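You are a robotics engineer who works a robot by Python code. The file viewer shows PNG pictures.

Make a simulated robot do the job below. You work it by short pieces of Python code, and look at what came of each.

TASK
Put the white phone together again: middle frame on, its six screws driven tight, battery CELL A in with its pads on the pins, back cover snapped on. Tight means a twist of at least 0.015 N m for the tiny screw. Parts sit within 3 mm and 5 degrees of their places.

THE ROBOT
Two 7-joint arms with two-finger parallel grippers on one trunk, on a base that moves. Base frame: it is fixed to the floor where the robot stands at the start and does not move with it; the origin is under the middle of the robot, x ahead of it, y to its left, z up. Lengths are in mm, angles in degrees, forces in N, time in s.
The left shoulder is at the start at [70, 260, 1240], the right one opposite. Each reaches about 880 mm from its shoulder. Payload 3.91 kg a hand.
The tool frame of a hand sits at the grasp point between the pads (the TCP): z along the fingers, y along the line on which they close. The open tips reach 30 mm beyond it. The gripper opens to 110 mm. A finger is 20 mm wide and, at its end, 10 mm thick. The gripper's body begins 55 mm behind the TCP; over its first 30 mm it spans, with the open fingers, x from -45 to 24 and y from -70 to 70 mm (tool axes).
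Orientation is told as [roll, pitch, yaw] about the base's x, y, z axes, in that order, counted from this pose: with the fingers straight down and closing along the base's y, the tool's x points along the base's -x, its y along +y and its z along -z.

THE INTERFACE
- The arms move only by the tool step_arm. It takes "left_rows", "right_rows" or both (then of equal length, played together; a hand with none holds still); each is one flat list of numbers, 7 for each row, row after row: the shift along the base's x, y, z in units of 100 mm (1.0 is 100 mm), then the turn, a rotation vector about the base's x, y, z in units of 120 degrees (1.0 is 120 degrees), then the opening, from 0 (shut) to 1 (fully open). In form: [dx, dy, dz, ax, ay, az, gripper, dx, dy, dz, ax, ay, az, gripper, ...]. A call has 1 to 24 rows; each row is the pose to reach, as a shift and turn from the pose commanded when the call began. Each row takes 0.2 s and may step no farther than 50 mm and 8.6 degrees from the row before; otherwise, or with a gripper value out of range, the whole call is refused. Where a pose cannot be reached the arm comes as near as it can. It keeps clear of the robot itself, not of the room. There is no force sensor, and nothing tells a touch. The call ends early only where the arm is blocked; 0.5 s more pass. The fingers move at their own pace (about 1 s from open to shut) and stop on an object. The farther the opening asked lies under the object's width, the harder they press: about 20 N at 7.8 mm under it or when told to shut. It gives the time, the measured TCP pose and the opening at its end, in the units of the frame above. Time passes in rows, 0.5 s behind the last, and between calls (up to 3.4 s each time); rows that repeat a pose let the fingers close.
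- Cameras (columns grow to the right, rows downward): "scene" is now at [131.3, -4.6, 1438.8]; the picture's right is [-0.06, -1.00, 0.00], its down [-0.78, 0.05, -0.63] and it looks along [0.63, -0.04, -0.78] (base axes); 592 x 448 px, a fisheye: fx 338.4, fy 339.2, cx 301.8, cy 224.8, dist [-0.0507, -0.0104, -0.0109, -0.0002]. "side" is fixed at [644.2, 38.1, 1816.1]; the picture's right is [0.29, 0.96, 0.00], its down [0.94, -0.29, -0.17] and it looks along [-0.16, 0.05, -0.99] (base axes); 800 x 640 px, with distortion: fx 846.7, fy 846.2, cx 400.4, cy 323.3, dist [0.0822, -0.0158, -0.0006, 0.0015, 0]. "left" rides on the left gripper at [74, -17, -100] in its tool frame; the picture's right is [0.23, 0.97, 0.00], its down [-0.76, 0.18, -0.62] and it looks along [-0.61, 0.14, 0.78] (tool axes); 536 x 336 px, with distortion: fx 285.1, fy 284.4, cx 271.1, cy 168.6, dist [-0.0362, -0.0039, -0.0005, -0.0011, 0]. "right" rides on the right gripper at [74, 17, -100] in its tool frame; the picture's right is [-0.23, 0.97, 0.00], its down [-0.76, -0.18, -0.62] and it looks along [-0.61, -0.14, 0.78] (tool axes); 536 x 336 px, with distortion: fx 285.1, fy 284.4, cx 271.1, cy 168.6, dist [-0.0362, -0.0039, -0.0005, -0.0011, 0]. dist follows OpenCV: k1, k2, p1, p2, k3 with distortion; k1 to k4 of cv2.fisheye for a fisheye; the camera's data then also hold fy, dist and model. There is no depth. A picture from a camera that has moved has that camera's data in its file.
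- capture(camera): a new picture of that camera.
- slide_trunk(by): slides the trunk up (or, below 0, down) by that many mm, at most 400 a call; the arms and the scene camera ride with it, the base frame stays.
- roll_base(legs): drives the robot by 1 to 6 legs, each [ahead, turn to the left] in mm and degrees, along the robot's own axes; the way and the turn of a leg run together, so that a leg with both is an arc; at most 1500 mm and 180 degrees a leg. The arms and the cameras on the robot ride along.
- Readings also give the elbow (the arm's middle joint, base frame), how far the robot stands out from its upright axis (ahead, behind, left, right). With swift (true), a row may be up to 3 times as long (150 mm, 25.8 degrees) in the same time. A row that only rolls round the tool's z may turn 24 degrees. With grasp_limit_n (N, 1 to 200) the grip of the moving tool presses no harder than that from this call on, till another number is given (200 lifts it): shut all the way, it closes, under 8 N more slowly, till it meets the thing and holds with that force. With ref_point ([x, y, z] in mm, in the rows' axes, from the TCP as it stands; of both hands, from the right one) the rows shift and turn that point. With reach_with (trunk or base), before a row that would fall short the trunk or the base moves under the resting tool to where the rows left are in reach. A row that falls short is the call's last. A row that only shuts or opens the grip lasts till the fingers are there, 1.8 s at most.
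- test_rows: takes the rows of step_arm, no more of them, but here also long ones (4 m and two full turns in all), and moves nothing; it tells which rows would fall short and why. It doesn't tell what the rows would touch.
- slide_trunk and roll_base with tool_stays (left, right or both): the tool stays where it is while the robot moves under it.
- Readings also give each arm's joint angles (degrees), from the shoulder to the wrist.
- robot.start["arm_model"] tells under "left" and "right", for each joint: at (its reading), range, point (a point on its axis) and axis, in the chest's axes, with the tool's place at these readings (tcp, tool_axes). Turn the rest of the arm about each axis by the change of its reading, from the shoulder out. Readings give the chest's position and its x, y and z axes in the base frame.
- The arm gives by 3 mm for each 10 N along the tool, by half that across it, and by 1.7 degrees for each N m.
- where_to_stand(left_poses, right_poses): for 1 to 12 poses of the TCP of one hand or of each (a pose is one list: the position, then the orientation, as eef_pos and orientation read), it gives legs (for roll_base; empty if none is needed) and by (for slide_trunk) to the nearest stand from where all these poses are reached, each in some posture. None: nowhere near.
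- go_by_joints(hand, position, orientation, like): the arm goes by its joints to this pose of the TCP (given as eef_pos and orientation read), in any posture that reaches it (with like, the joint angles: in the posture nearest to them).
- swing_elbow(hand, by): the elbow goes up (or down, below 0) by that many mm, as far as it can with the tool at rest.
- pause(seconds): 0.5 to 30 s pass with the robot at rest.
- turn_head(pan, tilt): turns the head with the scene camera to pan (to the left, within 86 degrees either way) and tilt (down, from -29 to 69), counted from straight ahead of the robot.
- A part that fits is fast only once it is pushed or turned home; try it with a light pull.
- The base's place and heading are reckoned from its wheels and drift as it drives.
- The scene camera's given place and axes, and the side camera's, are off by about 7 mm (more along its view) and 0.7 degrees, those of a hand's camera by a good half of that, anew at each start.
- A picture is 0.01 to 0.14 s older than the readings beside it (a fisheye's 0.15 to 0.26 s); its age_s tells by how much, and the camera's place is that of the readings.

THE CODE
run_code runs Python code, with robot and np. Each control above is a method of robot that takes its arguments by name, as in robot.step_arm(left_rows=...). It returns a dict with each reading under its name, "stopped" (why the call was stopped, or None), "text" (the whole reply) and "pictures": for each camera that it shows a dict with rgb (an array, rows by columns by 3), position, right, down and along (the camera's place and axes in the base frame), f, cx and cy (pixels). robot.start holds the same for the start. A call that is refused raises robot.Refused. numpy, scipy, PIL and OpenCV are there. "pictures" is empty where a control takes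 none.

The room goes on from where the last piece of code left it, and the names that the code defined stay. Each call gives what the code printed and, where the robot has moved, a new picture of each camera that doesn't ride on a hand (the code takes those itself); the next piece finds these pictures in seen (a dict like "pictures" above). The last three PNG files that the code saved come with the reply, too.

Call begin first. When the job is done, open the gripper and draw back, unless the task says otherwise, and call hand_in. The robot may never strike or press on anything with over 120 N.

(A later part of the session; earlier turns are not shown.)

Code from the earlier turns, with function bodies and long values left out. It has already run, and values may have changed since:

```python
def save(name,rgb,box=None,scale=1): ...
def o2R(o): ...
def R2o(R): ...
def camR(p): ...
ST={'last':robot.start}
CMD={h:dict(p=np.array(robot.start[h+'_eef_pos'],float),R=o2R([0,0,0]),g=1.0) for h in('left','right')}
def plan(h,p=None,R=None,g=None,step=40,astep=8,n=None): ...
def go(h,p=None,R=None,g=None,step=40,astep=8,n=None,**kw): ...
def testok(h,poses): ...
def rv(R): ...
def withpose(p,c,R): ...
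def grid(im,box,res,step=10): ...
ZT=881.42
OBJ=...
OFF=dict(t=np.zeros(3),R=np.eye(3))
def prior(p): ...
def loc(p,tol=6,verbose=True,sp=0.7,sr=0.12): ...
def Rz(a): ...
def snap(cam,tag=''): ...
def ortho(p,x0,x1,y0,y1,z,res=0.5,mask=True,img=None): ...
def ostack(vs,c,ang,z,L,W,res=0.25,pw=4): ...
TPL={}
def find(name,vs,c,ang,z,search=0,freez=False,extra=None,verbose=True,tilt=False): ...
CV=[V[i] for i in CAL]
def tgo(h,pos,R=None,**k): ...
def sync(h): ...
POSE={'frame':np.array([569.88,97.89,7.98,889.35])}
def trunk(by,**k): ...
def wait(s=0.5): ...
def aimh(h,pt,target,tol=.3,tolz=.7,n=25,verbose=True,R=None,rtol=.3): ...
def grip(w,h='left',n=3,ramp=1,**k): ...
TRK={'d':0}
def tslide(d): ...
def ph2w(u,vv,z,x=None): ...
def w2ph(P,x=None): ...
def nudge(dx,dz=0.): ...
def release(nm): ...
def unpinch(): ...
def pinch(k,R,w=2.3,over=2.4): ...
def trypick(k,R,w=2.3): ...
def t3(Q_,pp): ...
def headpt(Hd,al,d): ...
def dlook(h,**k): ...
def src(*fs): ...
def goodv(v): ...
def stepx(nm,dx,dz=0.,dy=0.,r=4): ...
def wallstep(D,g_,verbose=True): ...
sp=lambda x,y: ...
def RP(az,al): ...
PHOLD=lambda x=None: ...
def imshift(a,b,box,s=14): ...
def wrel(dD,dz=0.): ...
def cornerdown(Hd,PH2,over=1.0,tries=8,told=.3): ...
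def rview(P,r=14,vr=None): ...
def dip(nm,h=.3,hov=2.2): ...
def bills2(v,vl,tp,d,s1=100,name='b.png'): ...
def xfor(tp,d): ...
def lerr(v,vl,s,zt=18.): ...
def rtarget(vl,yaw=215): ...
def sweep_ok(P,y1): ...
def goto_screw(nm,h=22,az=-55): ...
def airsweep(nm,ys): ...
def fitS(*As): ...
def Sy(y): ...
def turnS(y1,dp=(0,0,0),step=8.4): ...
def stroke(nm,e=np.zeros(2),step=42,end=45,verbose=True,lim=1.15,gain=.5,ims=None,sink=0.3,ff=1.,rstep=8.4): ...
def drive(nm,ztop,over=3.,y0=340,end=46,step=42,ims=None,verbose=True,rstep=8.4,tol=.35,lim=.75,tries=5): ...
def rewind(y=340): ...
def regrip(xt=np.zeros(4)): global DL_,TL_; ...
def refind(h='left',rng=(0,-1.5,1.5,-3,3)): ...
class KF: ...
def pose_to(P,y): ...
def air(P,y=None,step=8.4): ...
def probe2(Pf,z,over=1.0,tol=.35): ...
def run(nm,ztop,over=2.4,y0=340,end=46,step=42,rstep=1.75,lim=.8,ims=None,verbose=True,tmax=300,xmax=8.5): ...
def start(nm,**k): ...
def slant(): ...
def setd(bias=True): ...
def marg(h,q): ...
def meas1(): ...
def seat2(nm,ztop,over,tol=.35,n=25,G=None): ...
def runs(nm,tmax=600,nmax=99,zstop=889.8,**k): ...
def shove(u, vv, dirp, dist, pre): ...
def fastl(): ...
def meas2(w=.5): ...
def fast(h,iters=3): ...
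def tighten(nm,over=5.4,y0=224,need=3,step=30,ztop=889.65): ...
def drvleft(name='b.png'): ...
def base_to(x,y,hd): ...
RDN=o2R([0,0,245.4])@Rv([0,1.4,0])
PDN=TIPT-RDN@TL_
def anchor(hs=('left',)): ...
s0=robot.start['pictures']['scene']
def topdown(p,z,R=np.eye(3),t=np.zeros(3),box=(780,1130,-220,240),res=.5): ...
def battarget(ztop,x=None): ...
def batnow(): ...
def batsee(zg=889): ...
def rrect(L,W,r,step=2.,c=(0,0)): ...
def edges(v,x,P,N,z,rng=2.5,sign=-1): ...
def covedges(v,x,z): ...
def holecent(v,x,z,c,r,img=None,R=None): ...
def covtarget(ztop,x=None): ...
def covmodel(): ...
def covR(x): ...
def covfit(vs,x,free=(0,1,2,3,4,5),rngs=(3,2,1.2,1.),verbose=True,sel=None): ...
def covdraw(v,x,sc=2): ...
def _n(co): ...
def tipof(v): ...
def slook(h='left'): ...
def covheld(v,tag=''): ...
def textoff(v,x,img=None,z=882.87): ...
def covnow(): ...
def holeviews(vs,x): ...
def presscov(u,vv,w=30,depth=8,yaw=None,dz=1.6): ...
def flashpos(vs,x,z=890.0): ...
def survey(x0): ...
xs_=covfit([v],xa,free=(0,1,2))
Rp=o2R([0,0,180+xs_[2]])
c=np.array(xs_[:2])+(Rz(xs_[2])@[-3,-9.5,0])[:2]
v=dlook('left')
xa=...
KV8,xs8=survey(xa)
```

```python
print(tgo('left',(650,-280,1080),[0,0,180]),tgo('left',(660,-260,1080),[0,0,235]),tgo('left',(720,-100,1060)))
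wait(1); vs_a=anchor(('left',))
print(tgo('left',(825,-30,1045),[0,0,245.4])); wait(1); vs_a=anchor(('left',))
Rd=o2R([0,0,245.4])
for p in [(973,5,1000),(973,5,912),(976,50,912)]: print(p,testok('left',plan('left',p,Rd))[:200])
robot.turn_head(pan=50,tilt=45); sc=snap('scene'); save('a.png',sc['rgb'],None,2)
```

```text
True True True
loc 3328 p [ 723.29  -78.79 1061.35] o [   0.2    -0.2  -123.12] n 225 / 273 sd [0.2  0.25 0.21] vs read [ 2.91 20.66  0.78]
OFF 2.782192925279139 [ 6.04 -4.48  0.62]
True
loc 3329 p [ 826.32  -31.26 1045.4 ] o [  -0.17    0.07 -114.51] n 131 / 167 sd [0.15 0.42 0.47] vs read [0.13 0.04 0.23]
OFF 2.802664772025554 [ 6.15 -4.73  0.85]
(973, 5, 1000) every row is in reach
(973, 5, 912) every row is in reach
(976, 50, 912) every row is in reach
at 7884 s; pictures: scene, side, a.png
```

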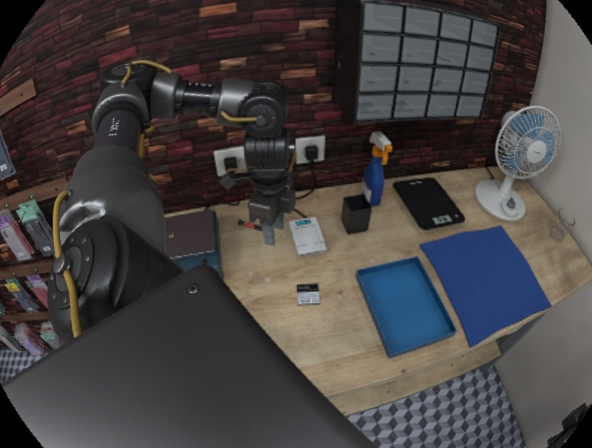

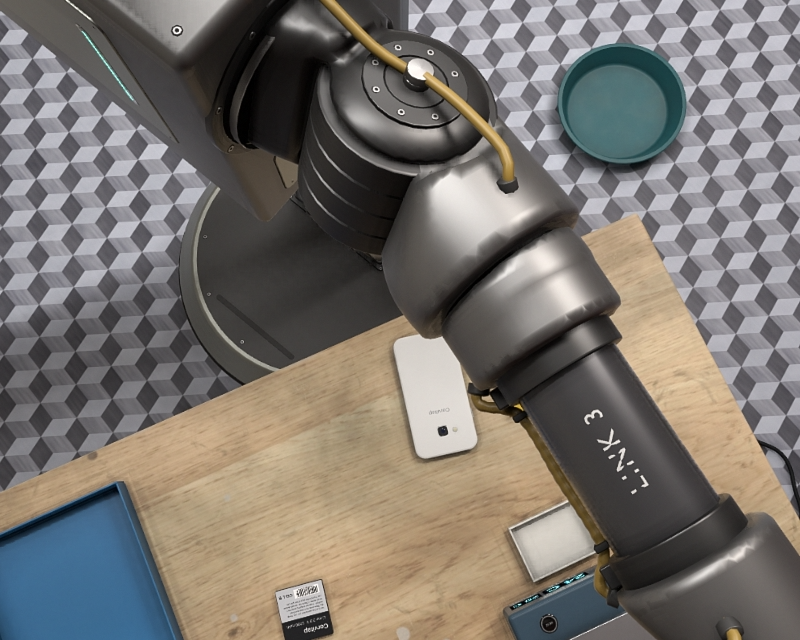

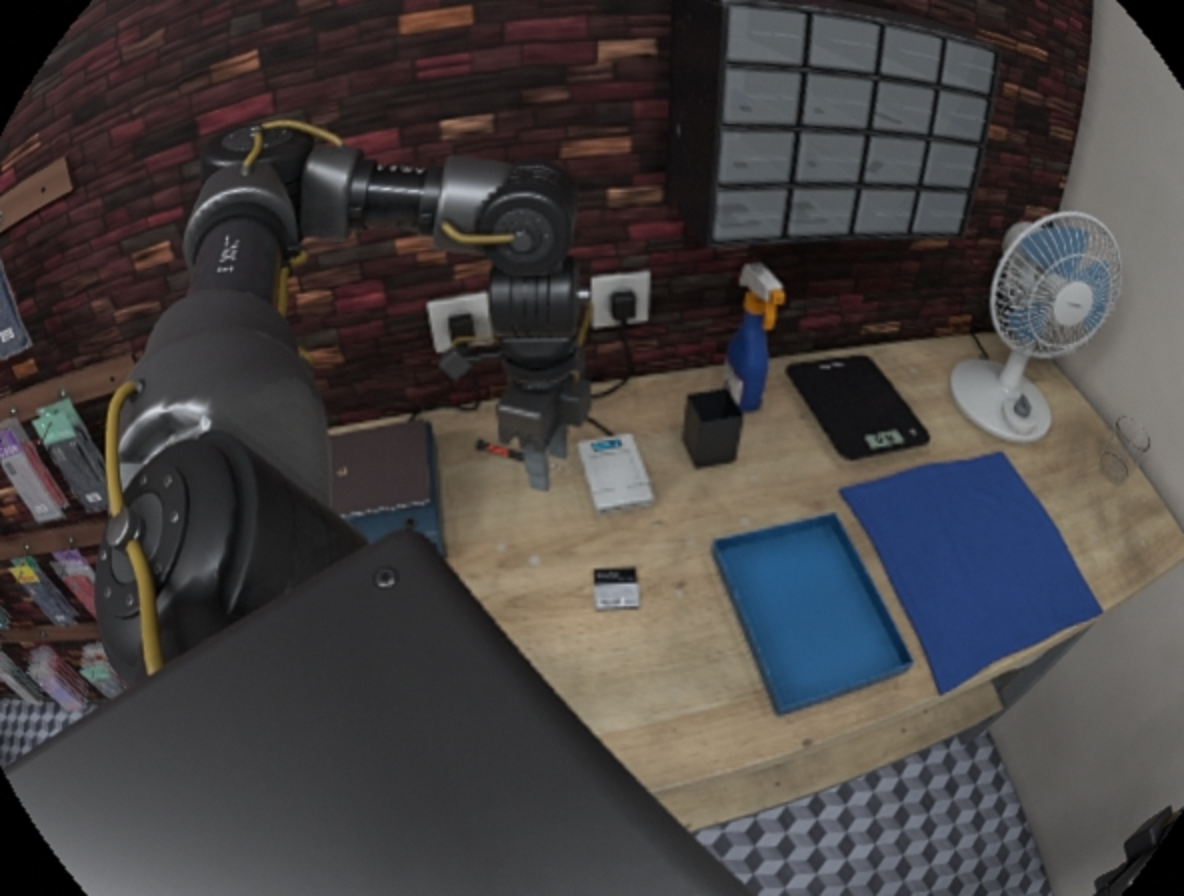

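```python
sync('left'); print(ST['last']['left_elbow'])
print(tgo('left',(900,-10,1020),Rd),ST['last']['left_elbow'])
print(tgo('left',(965,0,985),Rd),ST['last']['left_elbow']); wait(1)
p=snap('left'); v=loc(p,tol=8,sp=3,sr=.5); vr=prior(p)[2]; print(vr['p'])
vd=v if v['n']>25 else vr
save('a.png',p['rgb'],None,2); box=(900,1090,-110,150); save('b.png',grid(ortho(vd,*box,ZT+6,.25,mask=False)[0],box,.25,20))
```

```text
[826.4, 160.7, 1371.0]
True [828.0, 168.3, 1359.5]
True [833.9, 136.5, 1350.4]
loc 3331 p [962.89   2.48 987.38] o [   0.22   -0.01 -114.32] n 28 / 43 sd [0.75 1.01 1.3 ] vs read [-0.96  0.41  0.51]
[963.85   2.06 986.87]
at 7887 s; pictures: scene, side, a.png, b.png
```

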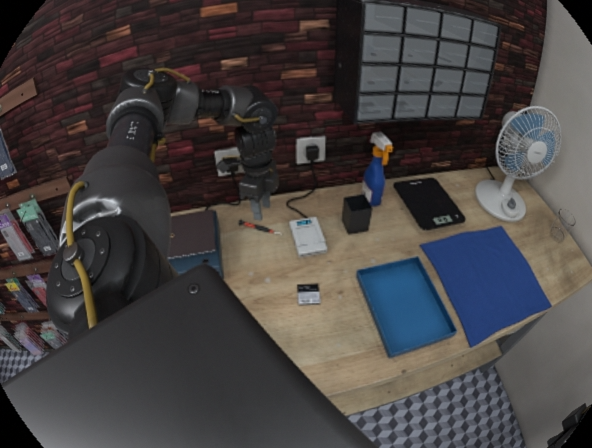

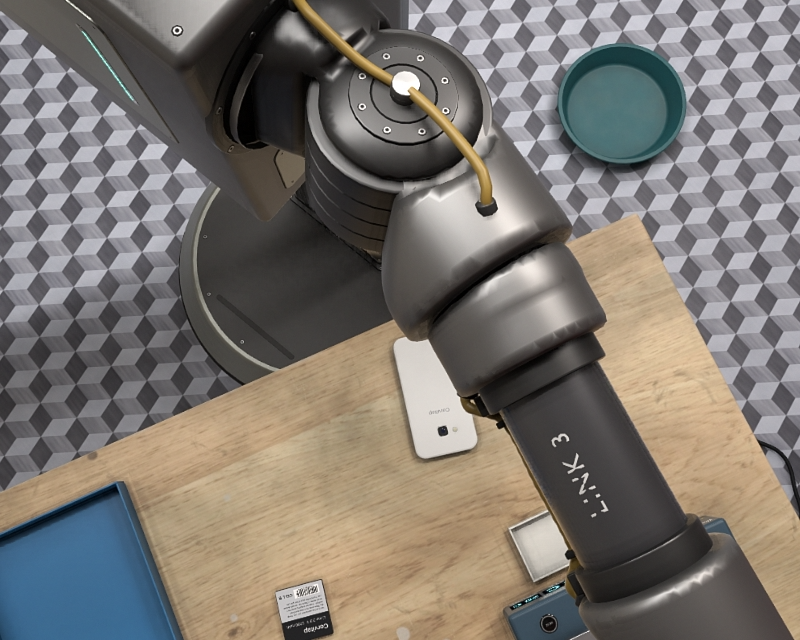

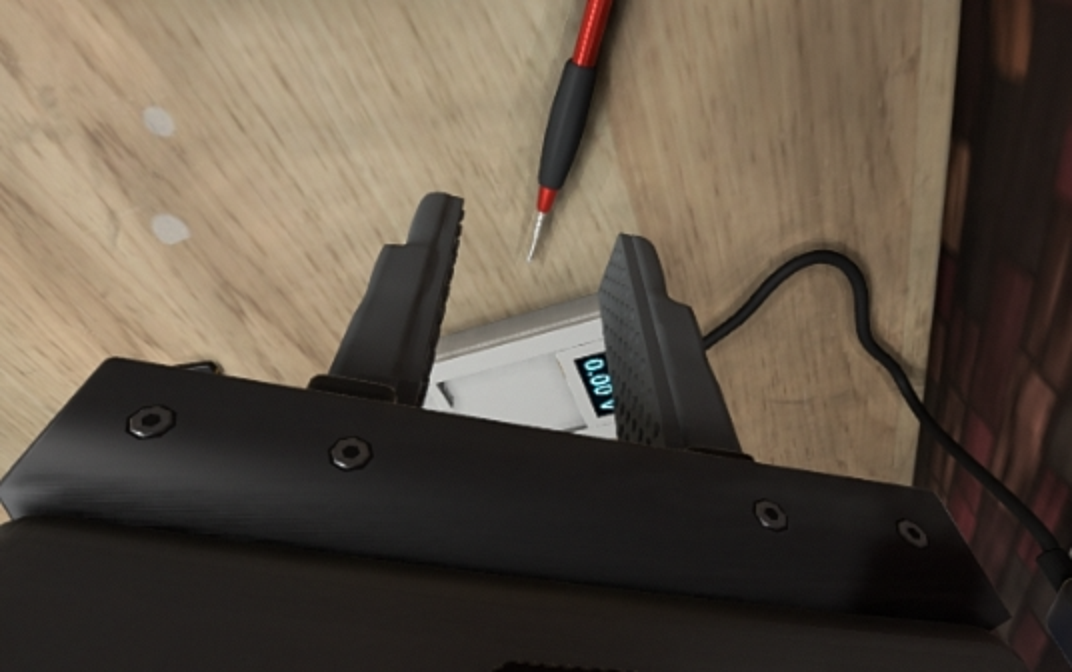

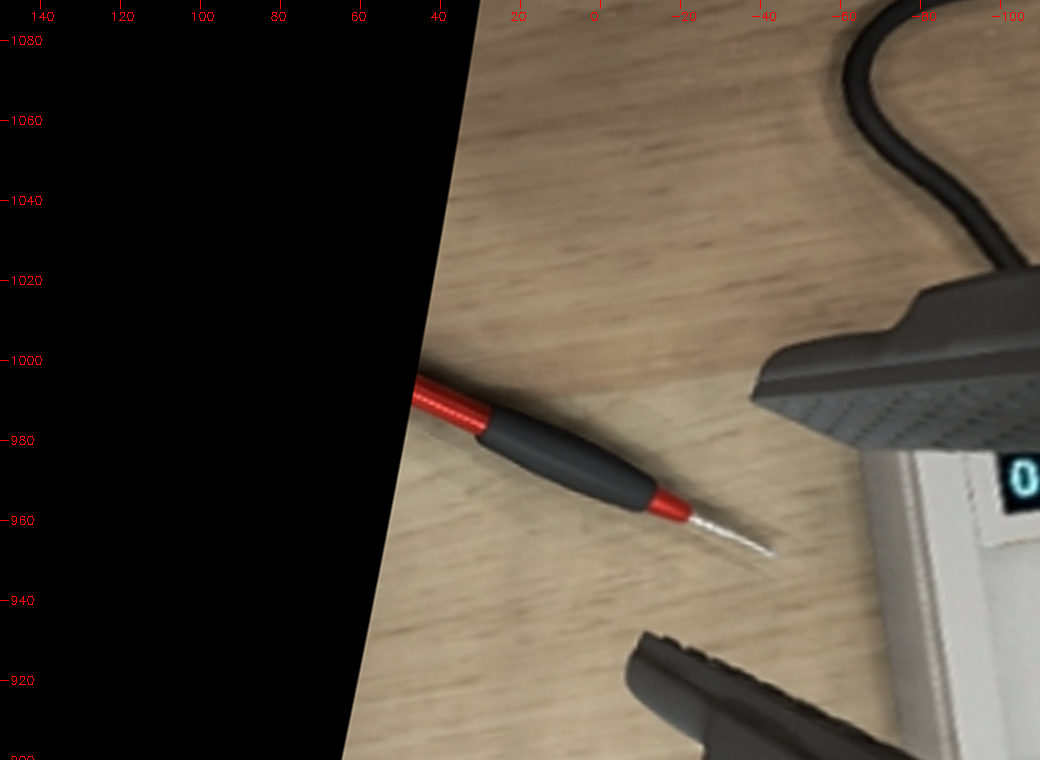

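```python
Rd=o2R([0,0,246]); dcor=vd['p']-vr['p']
def rawv():
    p=snap('left'); v=prior(p)[2]; return withpose(p,v['position']+dcor,camR(v))
CMD['left']['p']=vd['p'].copy()
grip(30,'left',n=3)
go('left',(974.7,8,930),Rd,step=15); wait(.8); v=rawv(); print(v['p'],R2o(v['R']))
go('left',CMD['left']['p']+np.array([974.7,8,913.0])-v['p'],step=5); wait(.8); v=rawv(); print(v['p'],R2o(v['R']),ST['last']['left_elbow'])
save('a.png',v['rgb'],None,2); box=(930,1030,-60,70); save('b.png',grid(ortho(v,*box,ZT+6,.15,mask=False)[0],box,.15,10))
```

```text
[973.46   6.1  930.11] [   0.1     0.11 -114.17]
[975.86   8.27 912.89] [   0.09    0.05 -114.1 ] [838.6, 111.7, 1307.6]
at 7892 s; pictures: scene, side, a.png, b.png
```

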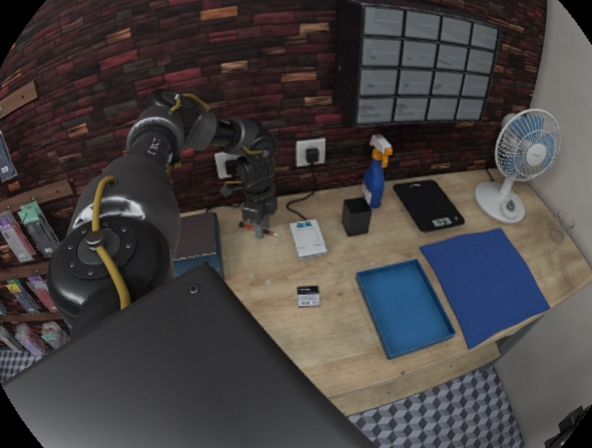

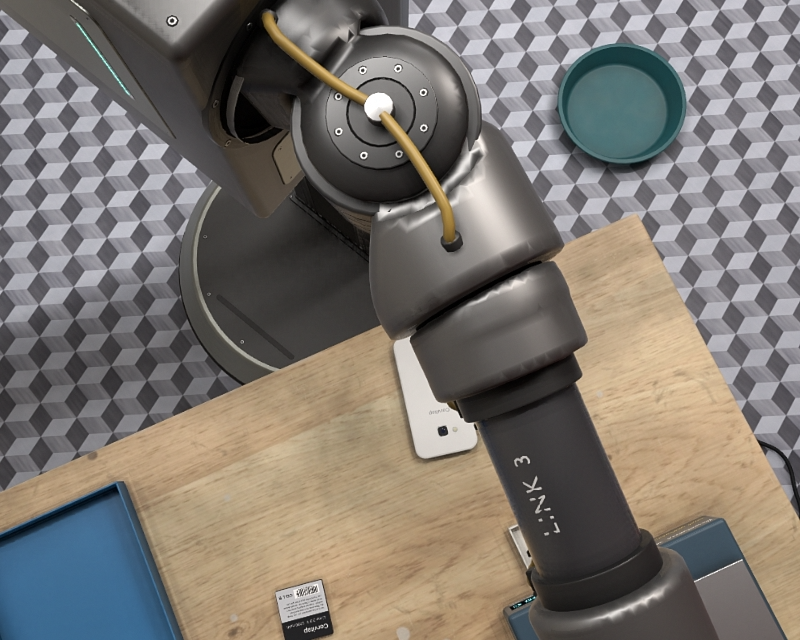

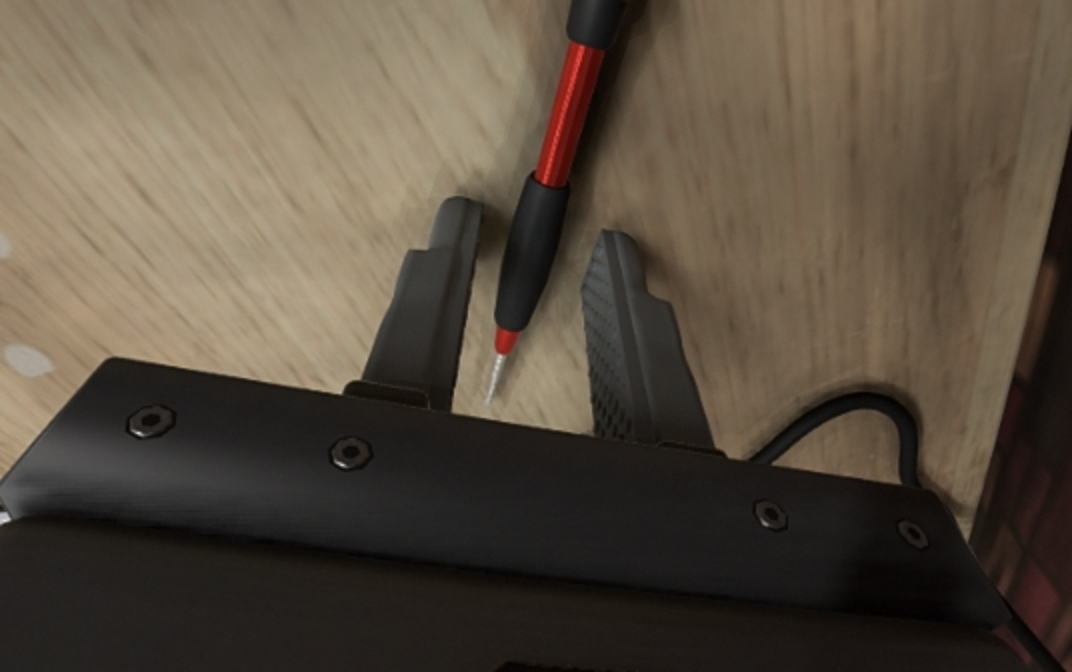

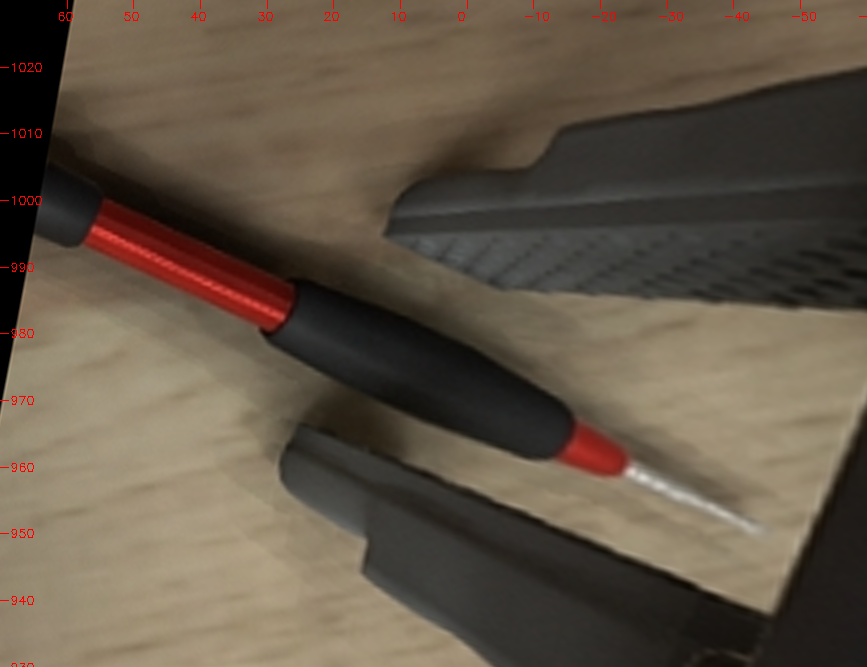

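```python
print(grip(0,'left',n=8,grasp_limit_n=10)); pg=CMD['left']['p'].copy()
go('left',pg+[0,0,4],step=2); wait(.5); va=rawv(); print(va['p'],ST['last']['left_width'])
go('left',pg+[2,34,4],step=4); wait(.6); v=rawv(); print(v['p'],ST['last']['left_width'])
save('a.png',np.hstack([va['rgb'][:230,170:380],v['rgb'][:230,170:380]]),None,3)
sc=snap('scene'); save('b.png',np.hstack([topdown(s0,ZT+5),topdown(sc,ZT+5,OFF['R'],OFF['t'])]))
```

```text
11.6
[976.23   8.12 916.95] 11.6
[978.54  42.48 917.39] 11.6
at 7899 s; pictures: scene, side, a.png, b.png
```

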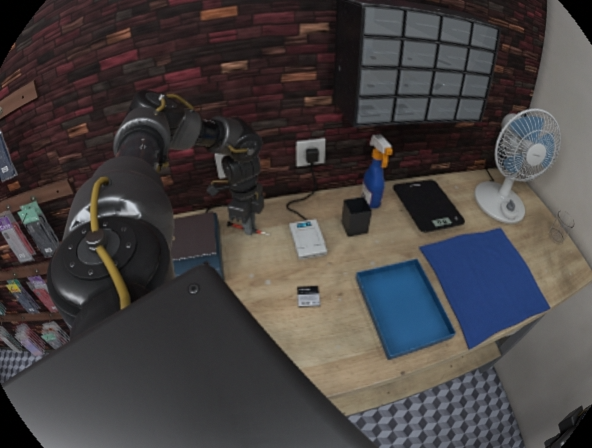

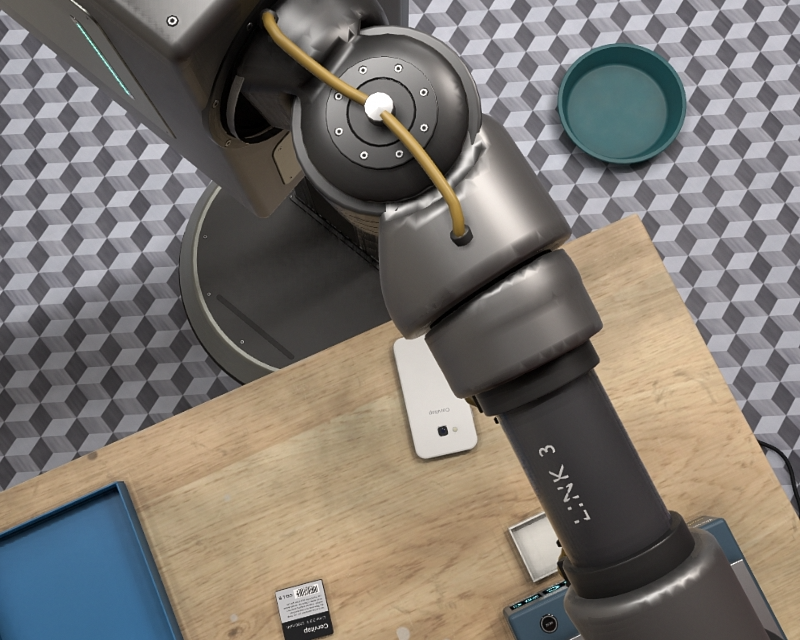

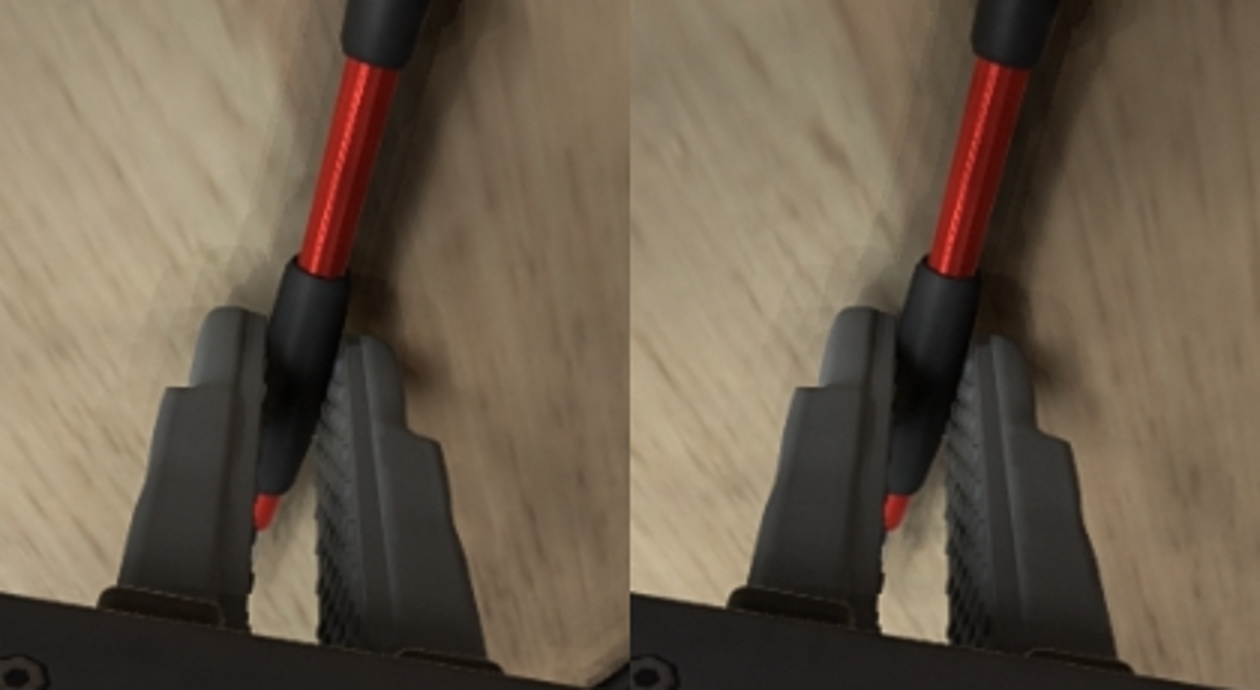

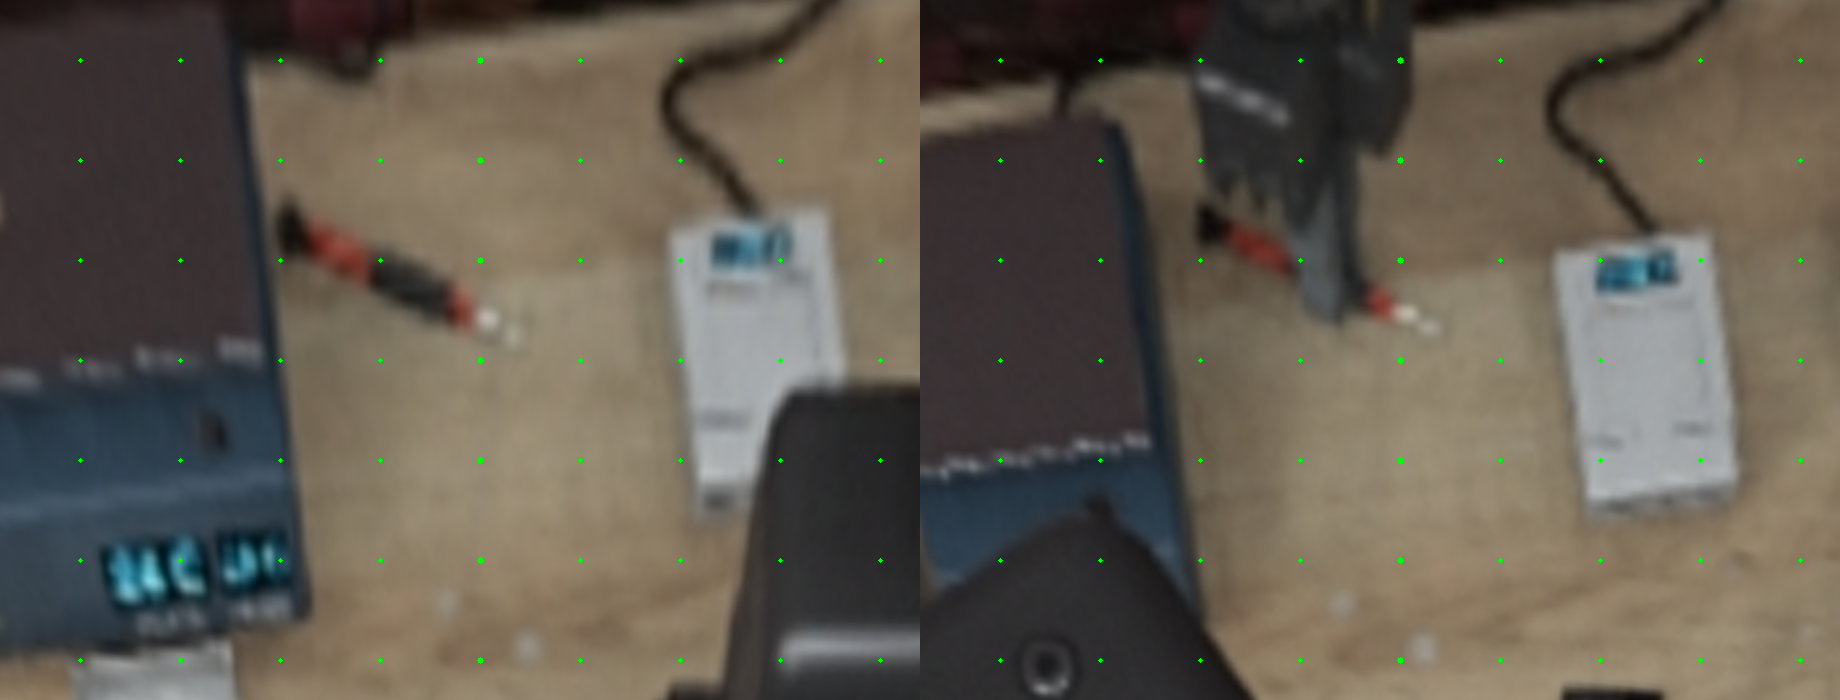

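```python
go('left',pg+[2,44,4],step=4); go('left',pg+[2,44,-.5],step=1.5); wait(.6); v=rawv(); print(v['p'])
CMD['left']['g']=11.6/110; print(grip(16,'left',n=3)); wait(1); print(grip(30,'left',n=3,grasp_limit_n=200)); wait(.5); va=rawv()
go('left',CMD['left']['p']+[0,0,30],step=8); go('left',CMD['left']['p']+[-15,-20,50],step=15); wait(1); v=rawv()
save('a.png',np.hstack([va['rgb'][:230,170:380],v['rgb'][:230,170:380]]),None,3)
print(tgo('left',(880,-120,1060)),tgo('left',(720,-220,1080))); wait(2)
sc=snap('scene'); save('b.png',np.hstack([topdown(s0,ZT+5),topdown(sc,ZT+5,OFF['R'],OFF['t'])]))
```

```text
[978.27  52.19 912.82]
15.9
29.5
True True
at 7914 s; pictures: scene, side, a.png, b.png
```

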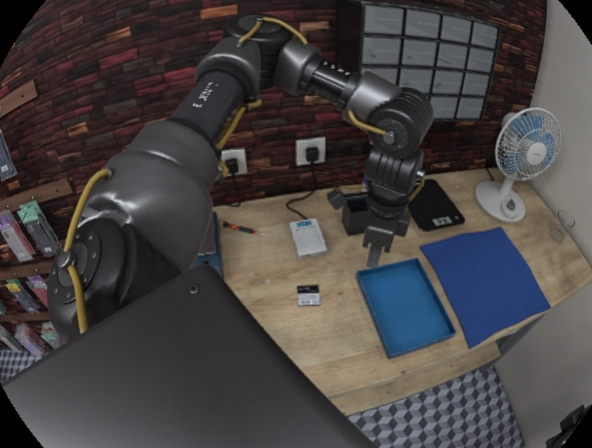

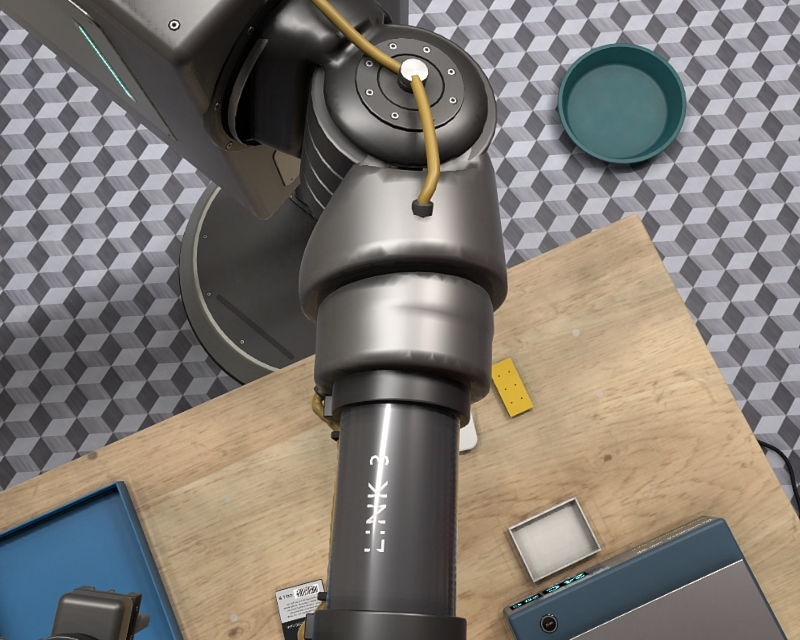

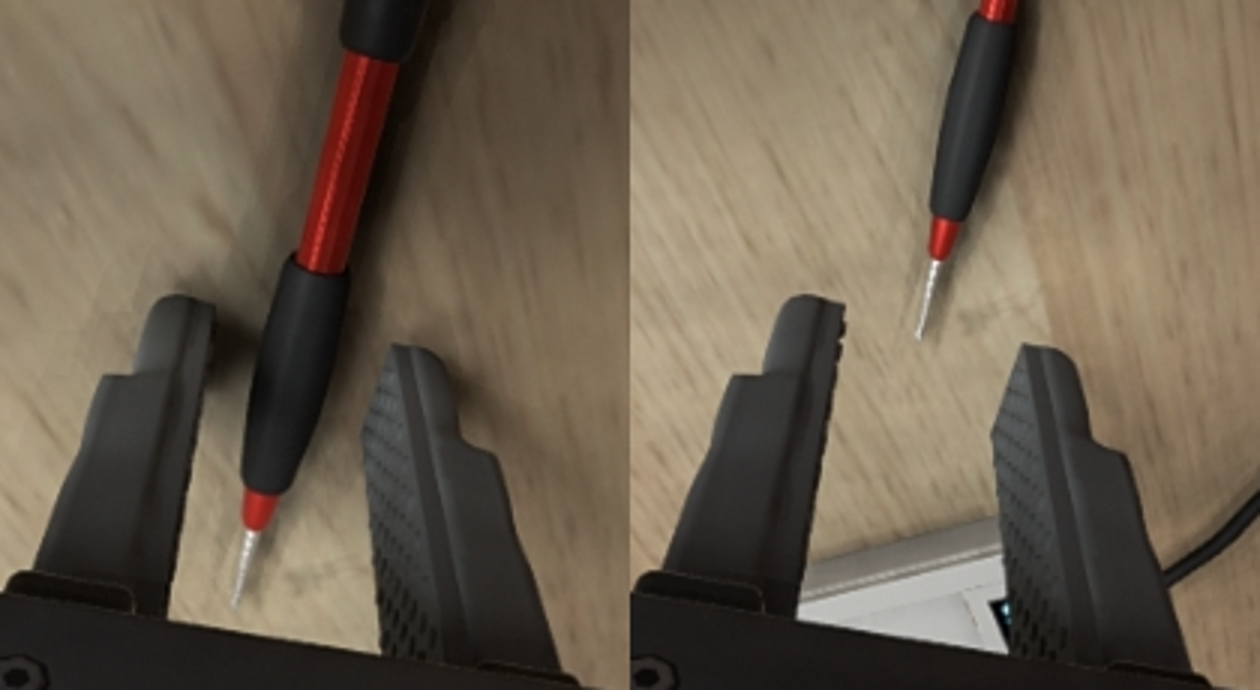

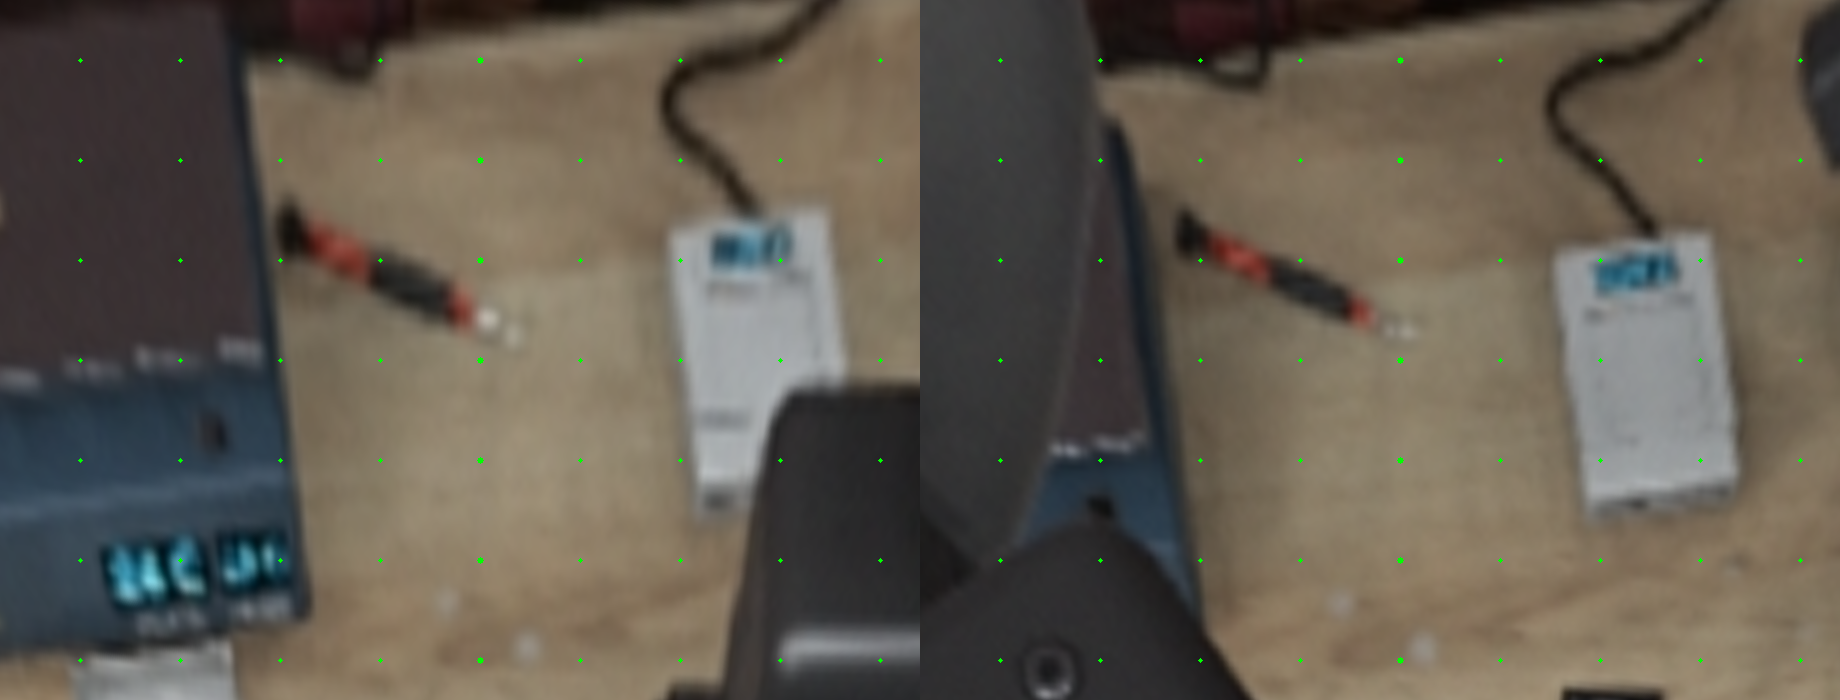

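```python
print(tgo('left',(660,-260,1090),[0,0,190]),tgo('left',(623,-255,1100),[0,0,130]))
robot.turn_head(pan=0,tilt=51)
base_to(20,5,0); grip(110,'left',n=5,grasp_limit_n=200); grip(110,'right',n=5,grasp_limit_n=200)
print(tgo('right',CMD['right']['p']+[-20,-150,0])); wait(2)
sc=snap('scene'); sd=snap('side'); print(ST['last']['text'][:700])
save('a.png',sc['rgb'],None,2); save('b.png',s0['rgb'],None,2)
save('c.png',np.hstack([robot.start['pictures']['side']['rgb'],sd['rgb']]))
```

```text
True True
[[0, np.float64(53.967787170085444)], [np.float64(-183.45410870296692), 0], [0, np.float64(4.032212829914556)]]
None [11.6, -0.0, 2.5]
skip [ 381.23 -326.52 1116.25] right hand would fall short: row 2, 3, 4 (row 2: joint 3, 4 at its end (1 is at the shoulder); short by 19.0 mm and 0.0 degrees; the last pose is in reach with the trunk moved by 50.0 mm; with reach_with the robot looks for a place from which the rows are in r
False
time: 7931.9
left_eef_pos: [451.2, 215.0, 1098.2]
left_orientation: [0.1, -0.1, -172.3]
left_width: 110.4
left_joint angles: [109.8, 27.4, -117.3, 121.7, -65.6, 5.9, 6.5]
left_elbow: [401.3, 426.9, 1453.8]
right_eef_pos: [385.7, -191.1, 1115.0]
right_orientation: [-0.2, -0.3, 66.5]
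right_width: 109.9
right_joint angles: [112.8, 29.4, -114.5, 141.4, -66.7, 2.5, 134.2]
right_elbow: [423.8, -406.7, 1471.9]
trunk travel left (down, up): [-861.0, 79.0]
robot x, y, heading: [11.6, -0.0, 2.5]
stands out: [545.0, 284.0, 485.0, 497.0]
chest position: [14.3, 0.3, 1350.5]
chest axes: [[0.9991, 0.043, -0.0002], [-0.043, 0.9991, 0.0], [0.0002, 0.0, 1.0]]
head pan, tilt: [0.1, 51.0]
at 7932 s; pictures: scene, side, a.png, b.png, c.png
```

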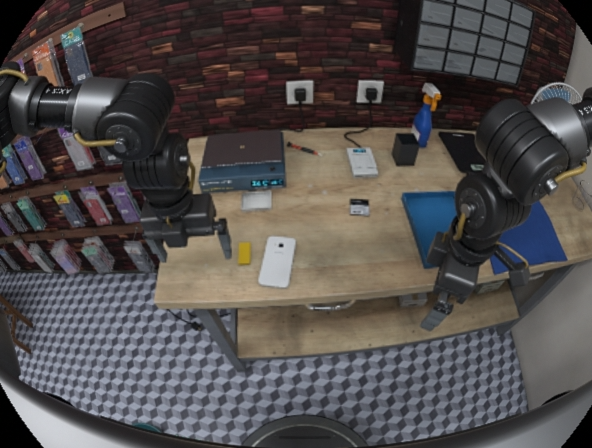

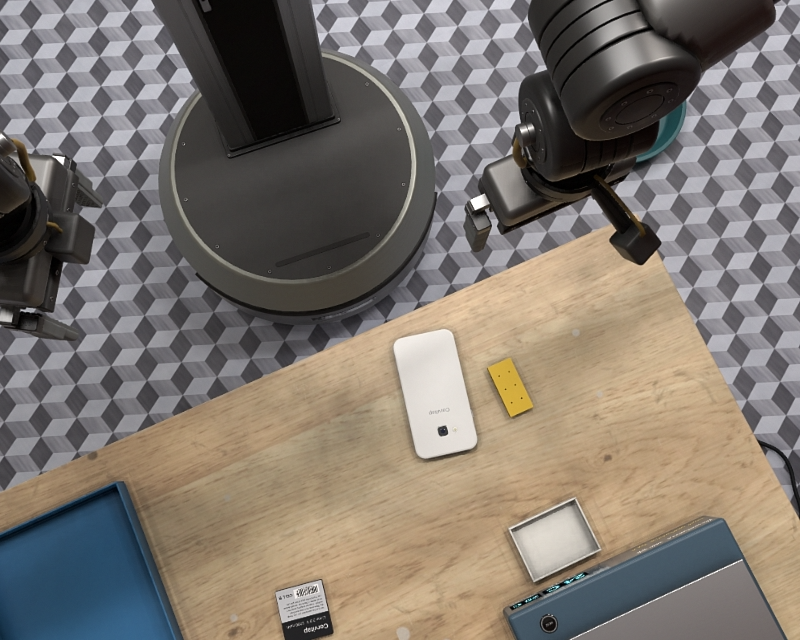

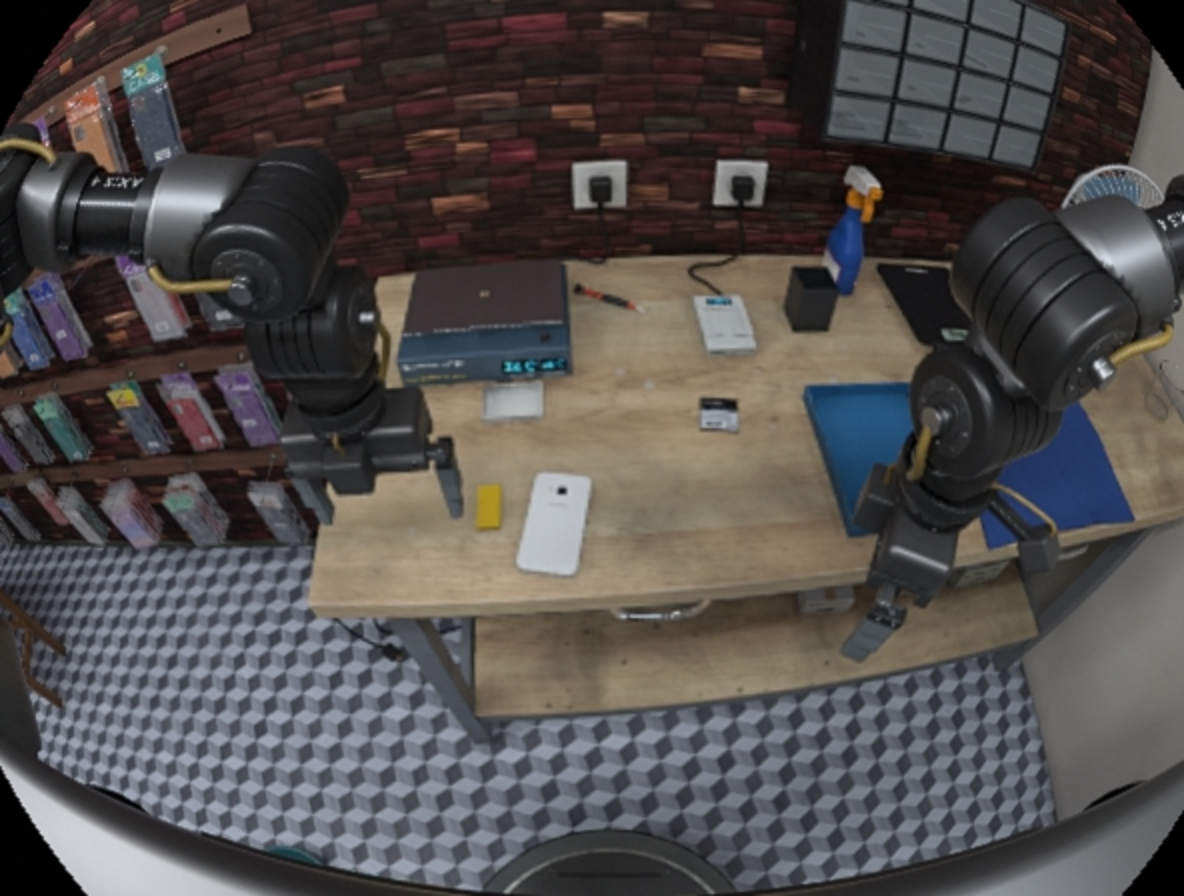

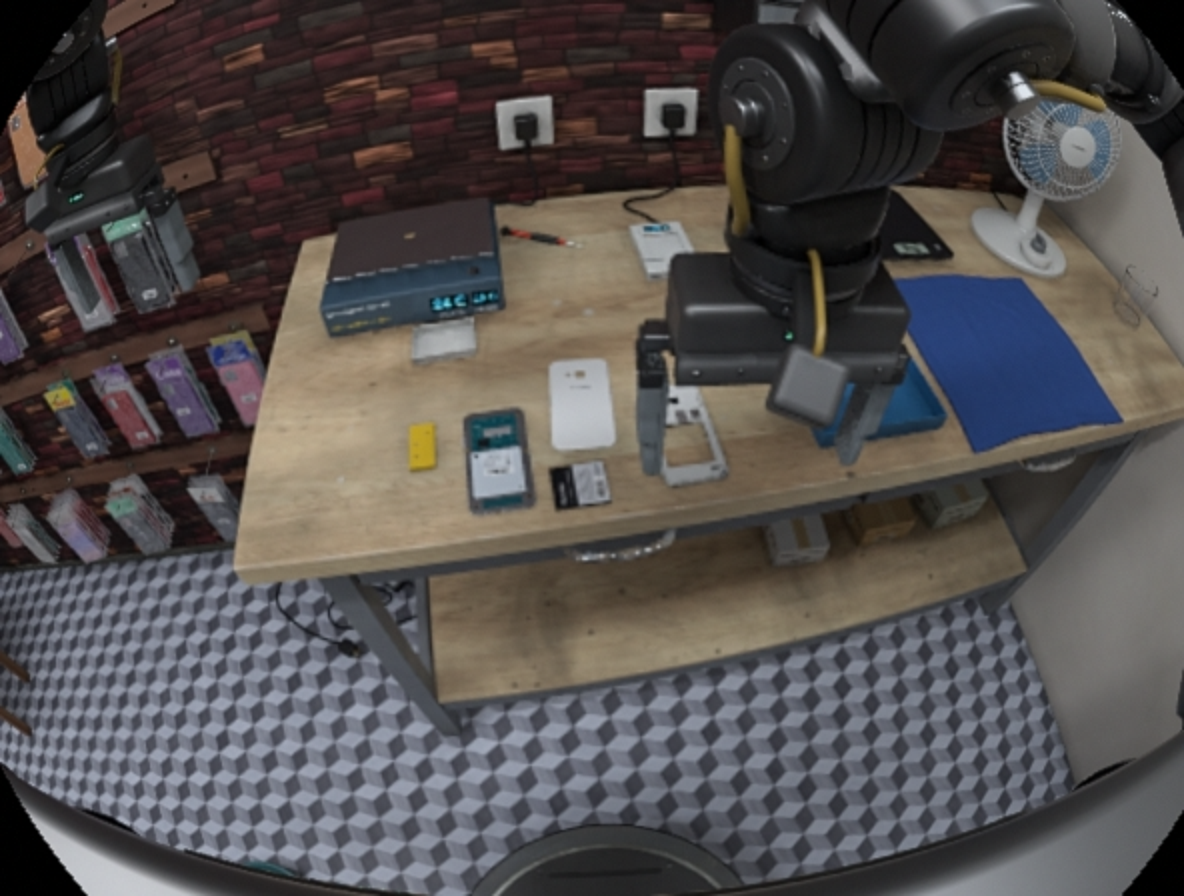

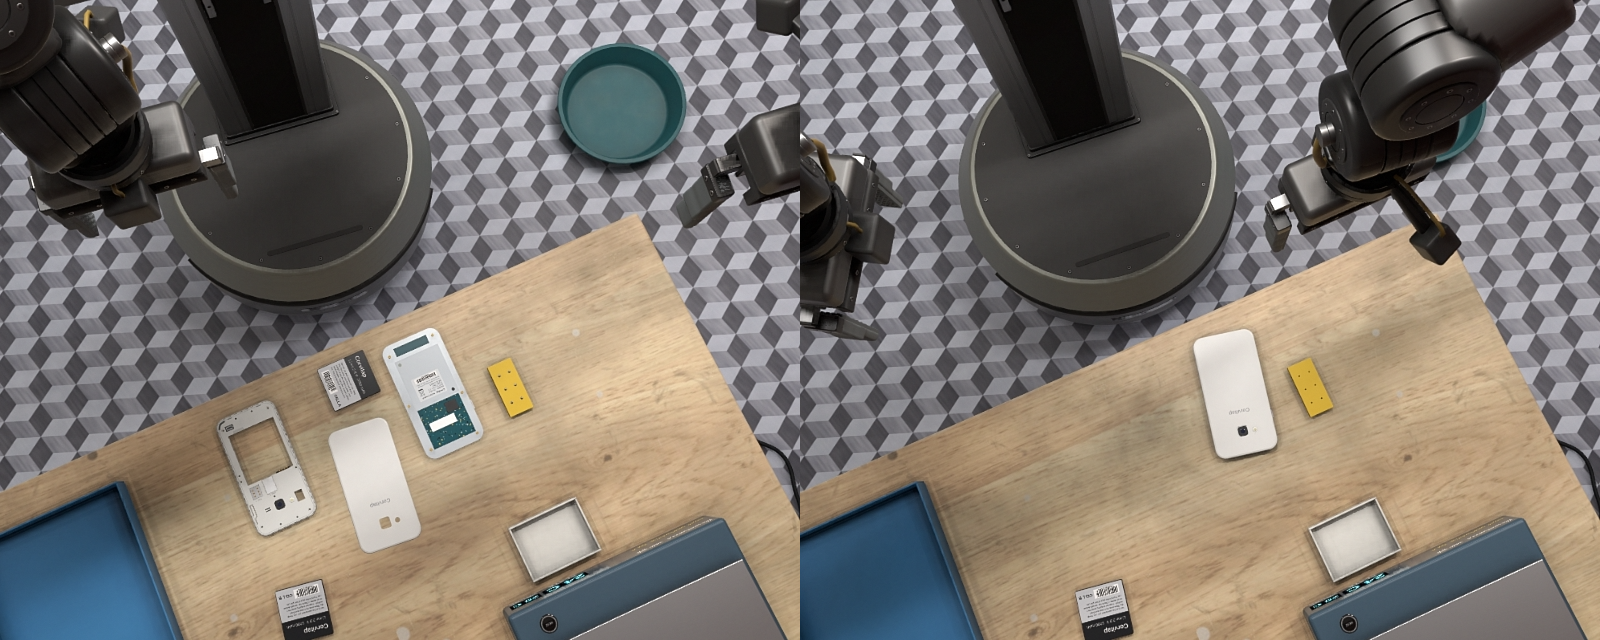

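```python
print({k:POSE[k] for k in POSE}, OBJ['phone'])
xp0=find('phone',CV[:5],OBJ['phone']['c'],8,886,verbose=True) if 'phone' in TPL else None
sync('left'); print(tgo('left',(590,60,1050),[0,0,180])); wait(1)
raw=snap('left'); v=loc(raw,tol=40,sp=25,sr=3)
save('a.png',np.rot90(ostack(CV[:5],OBJ['phone']['c'],8,885.5,150,84,res=.15),-1))
```

```text
{'frame': array([574.16,  99.11,  -3.77, 889.35])} {'c': array([572.2,  97.1]), 'u': array([0.99, 0.14]), 'v': array([-0.14,  0.99]), 'L': 132, 'W': 68}
phone x,y,ang,z,tilt [572.5   97.27   7.95 886.     0.     0.  ] ncc [0.79 0.72 0.67 0.79 0.77]
True
loc 3343 p [ 595.63   48.56 1048.32] o [  0.08  -0.07 178.14] n 384 / 521 sd [0.17 0.09 0.04] vs read [  3.7  -14.63  -0.68]
at 7935 s; pictures: scene, side, a.png
```

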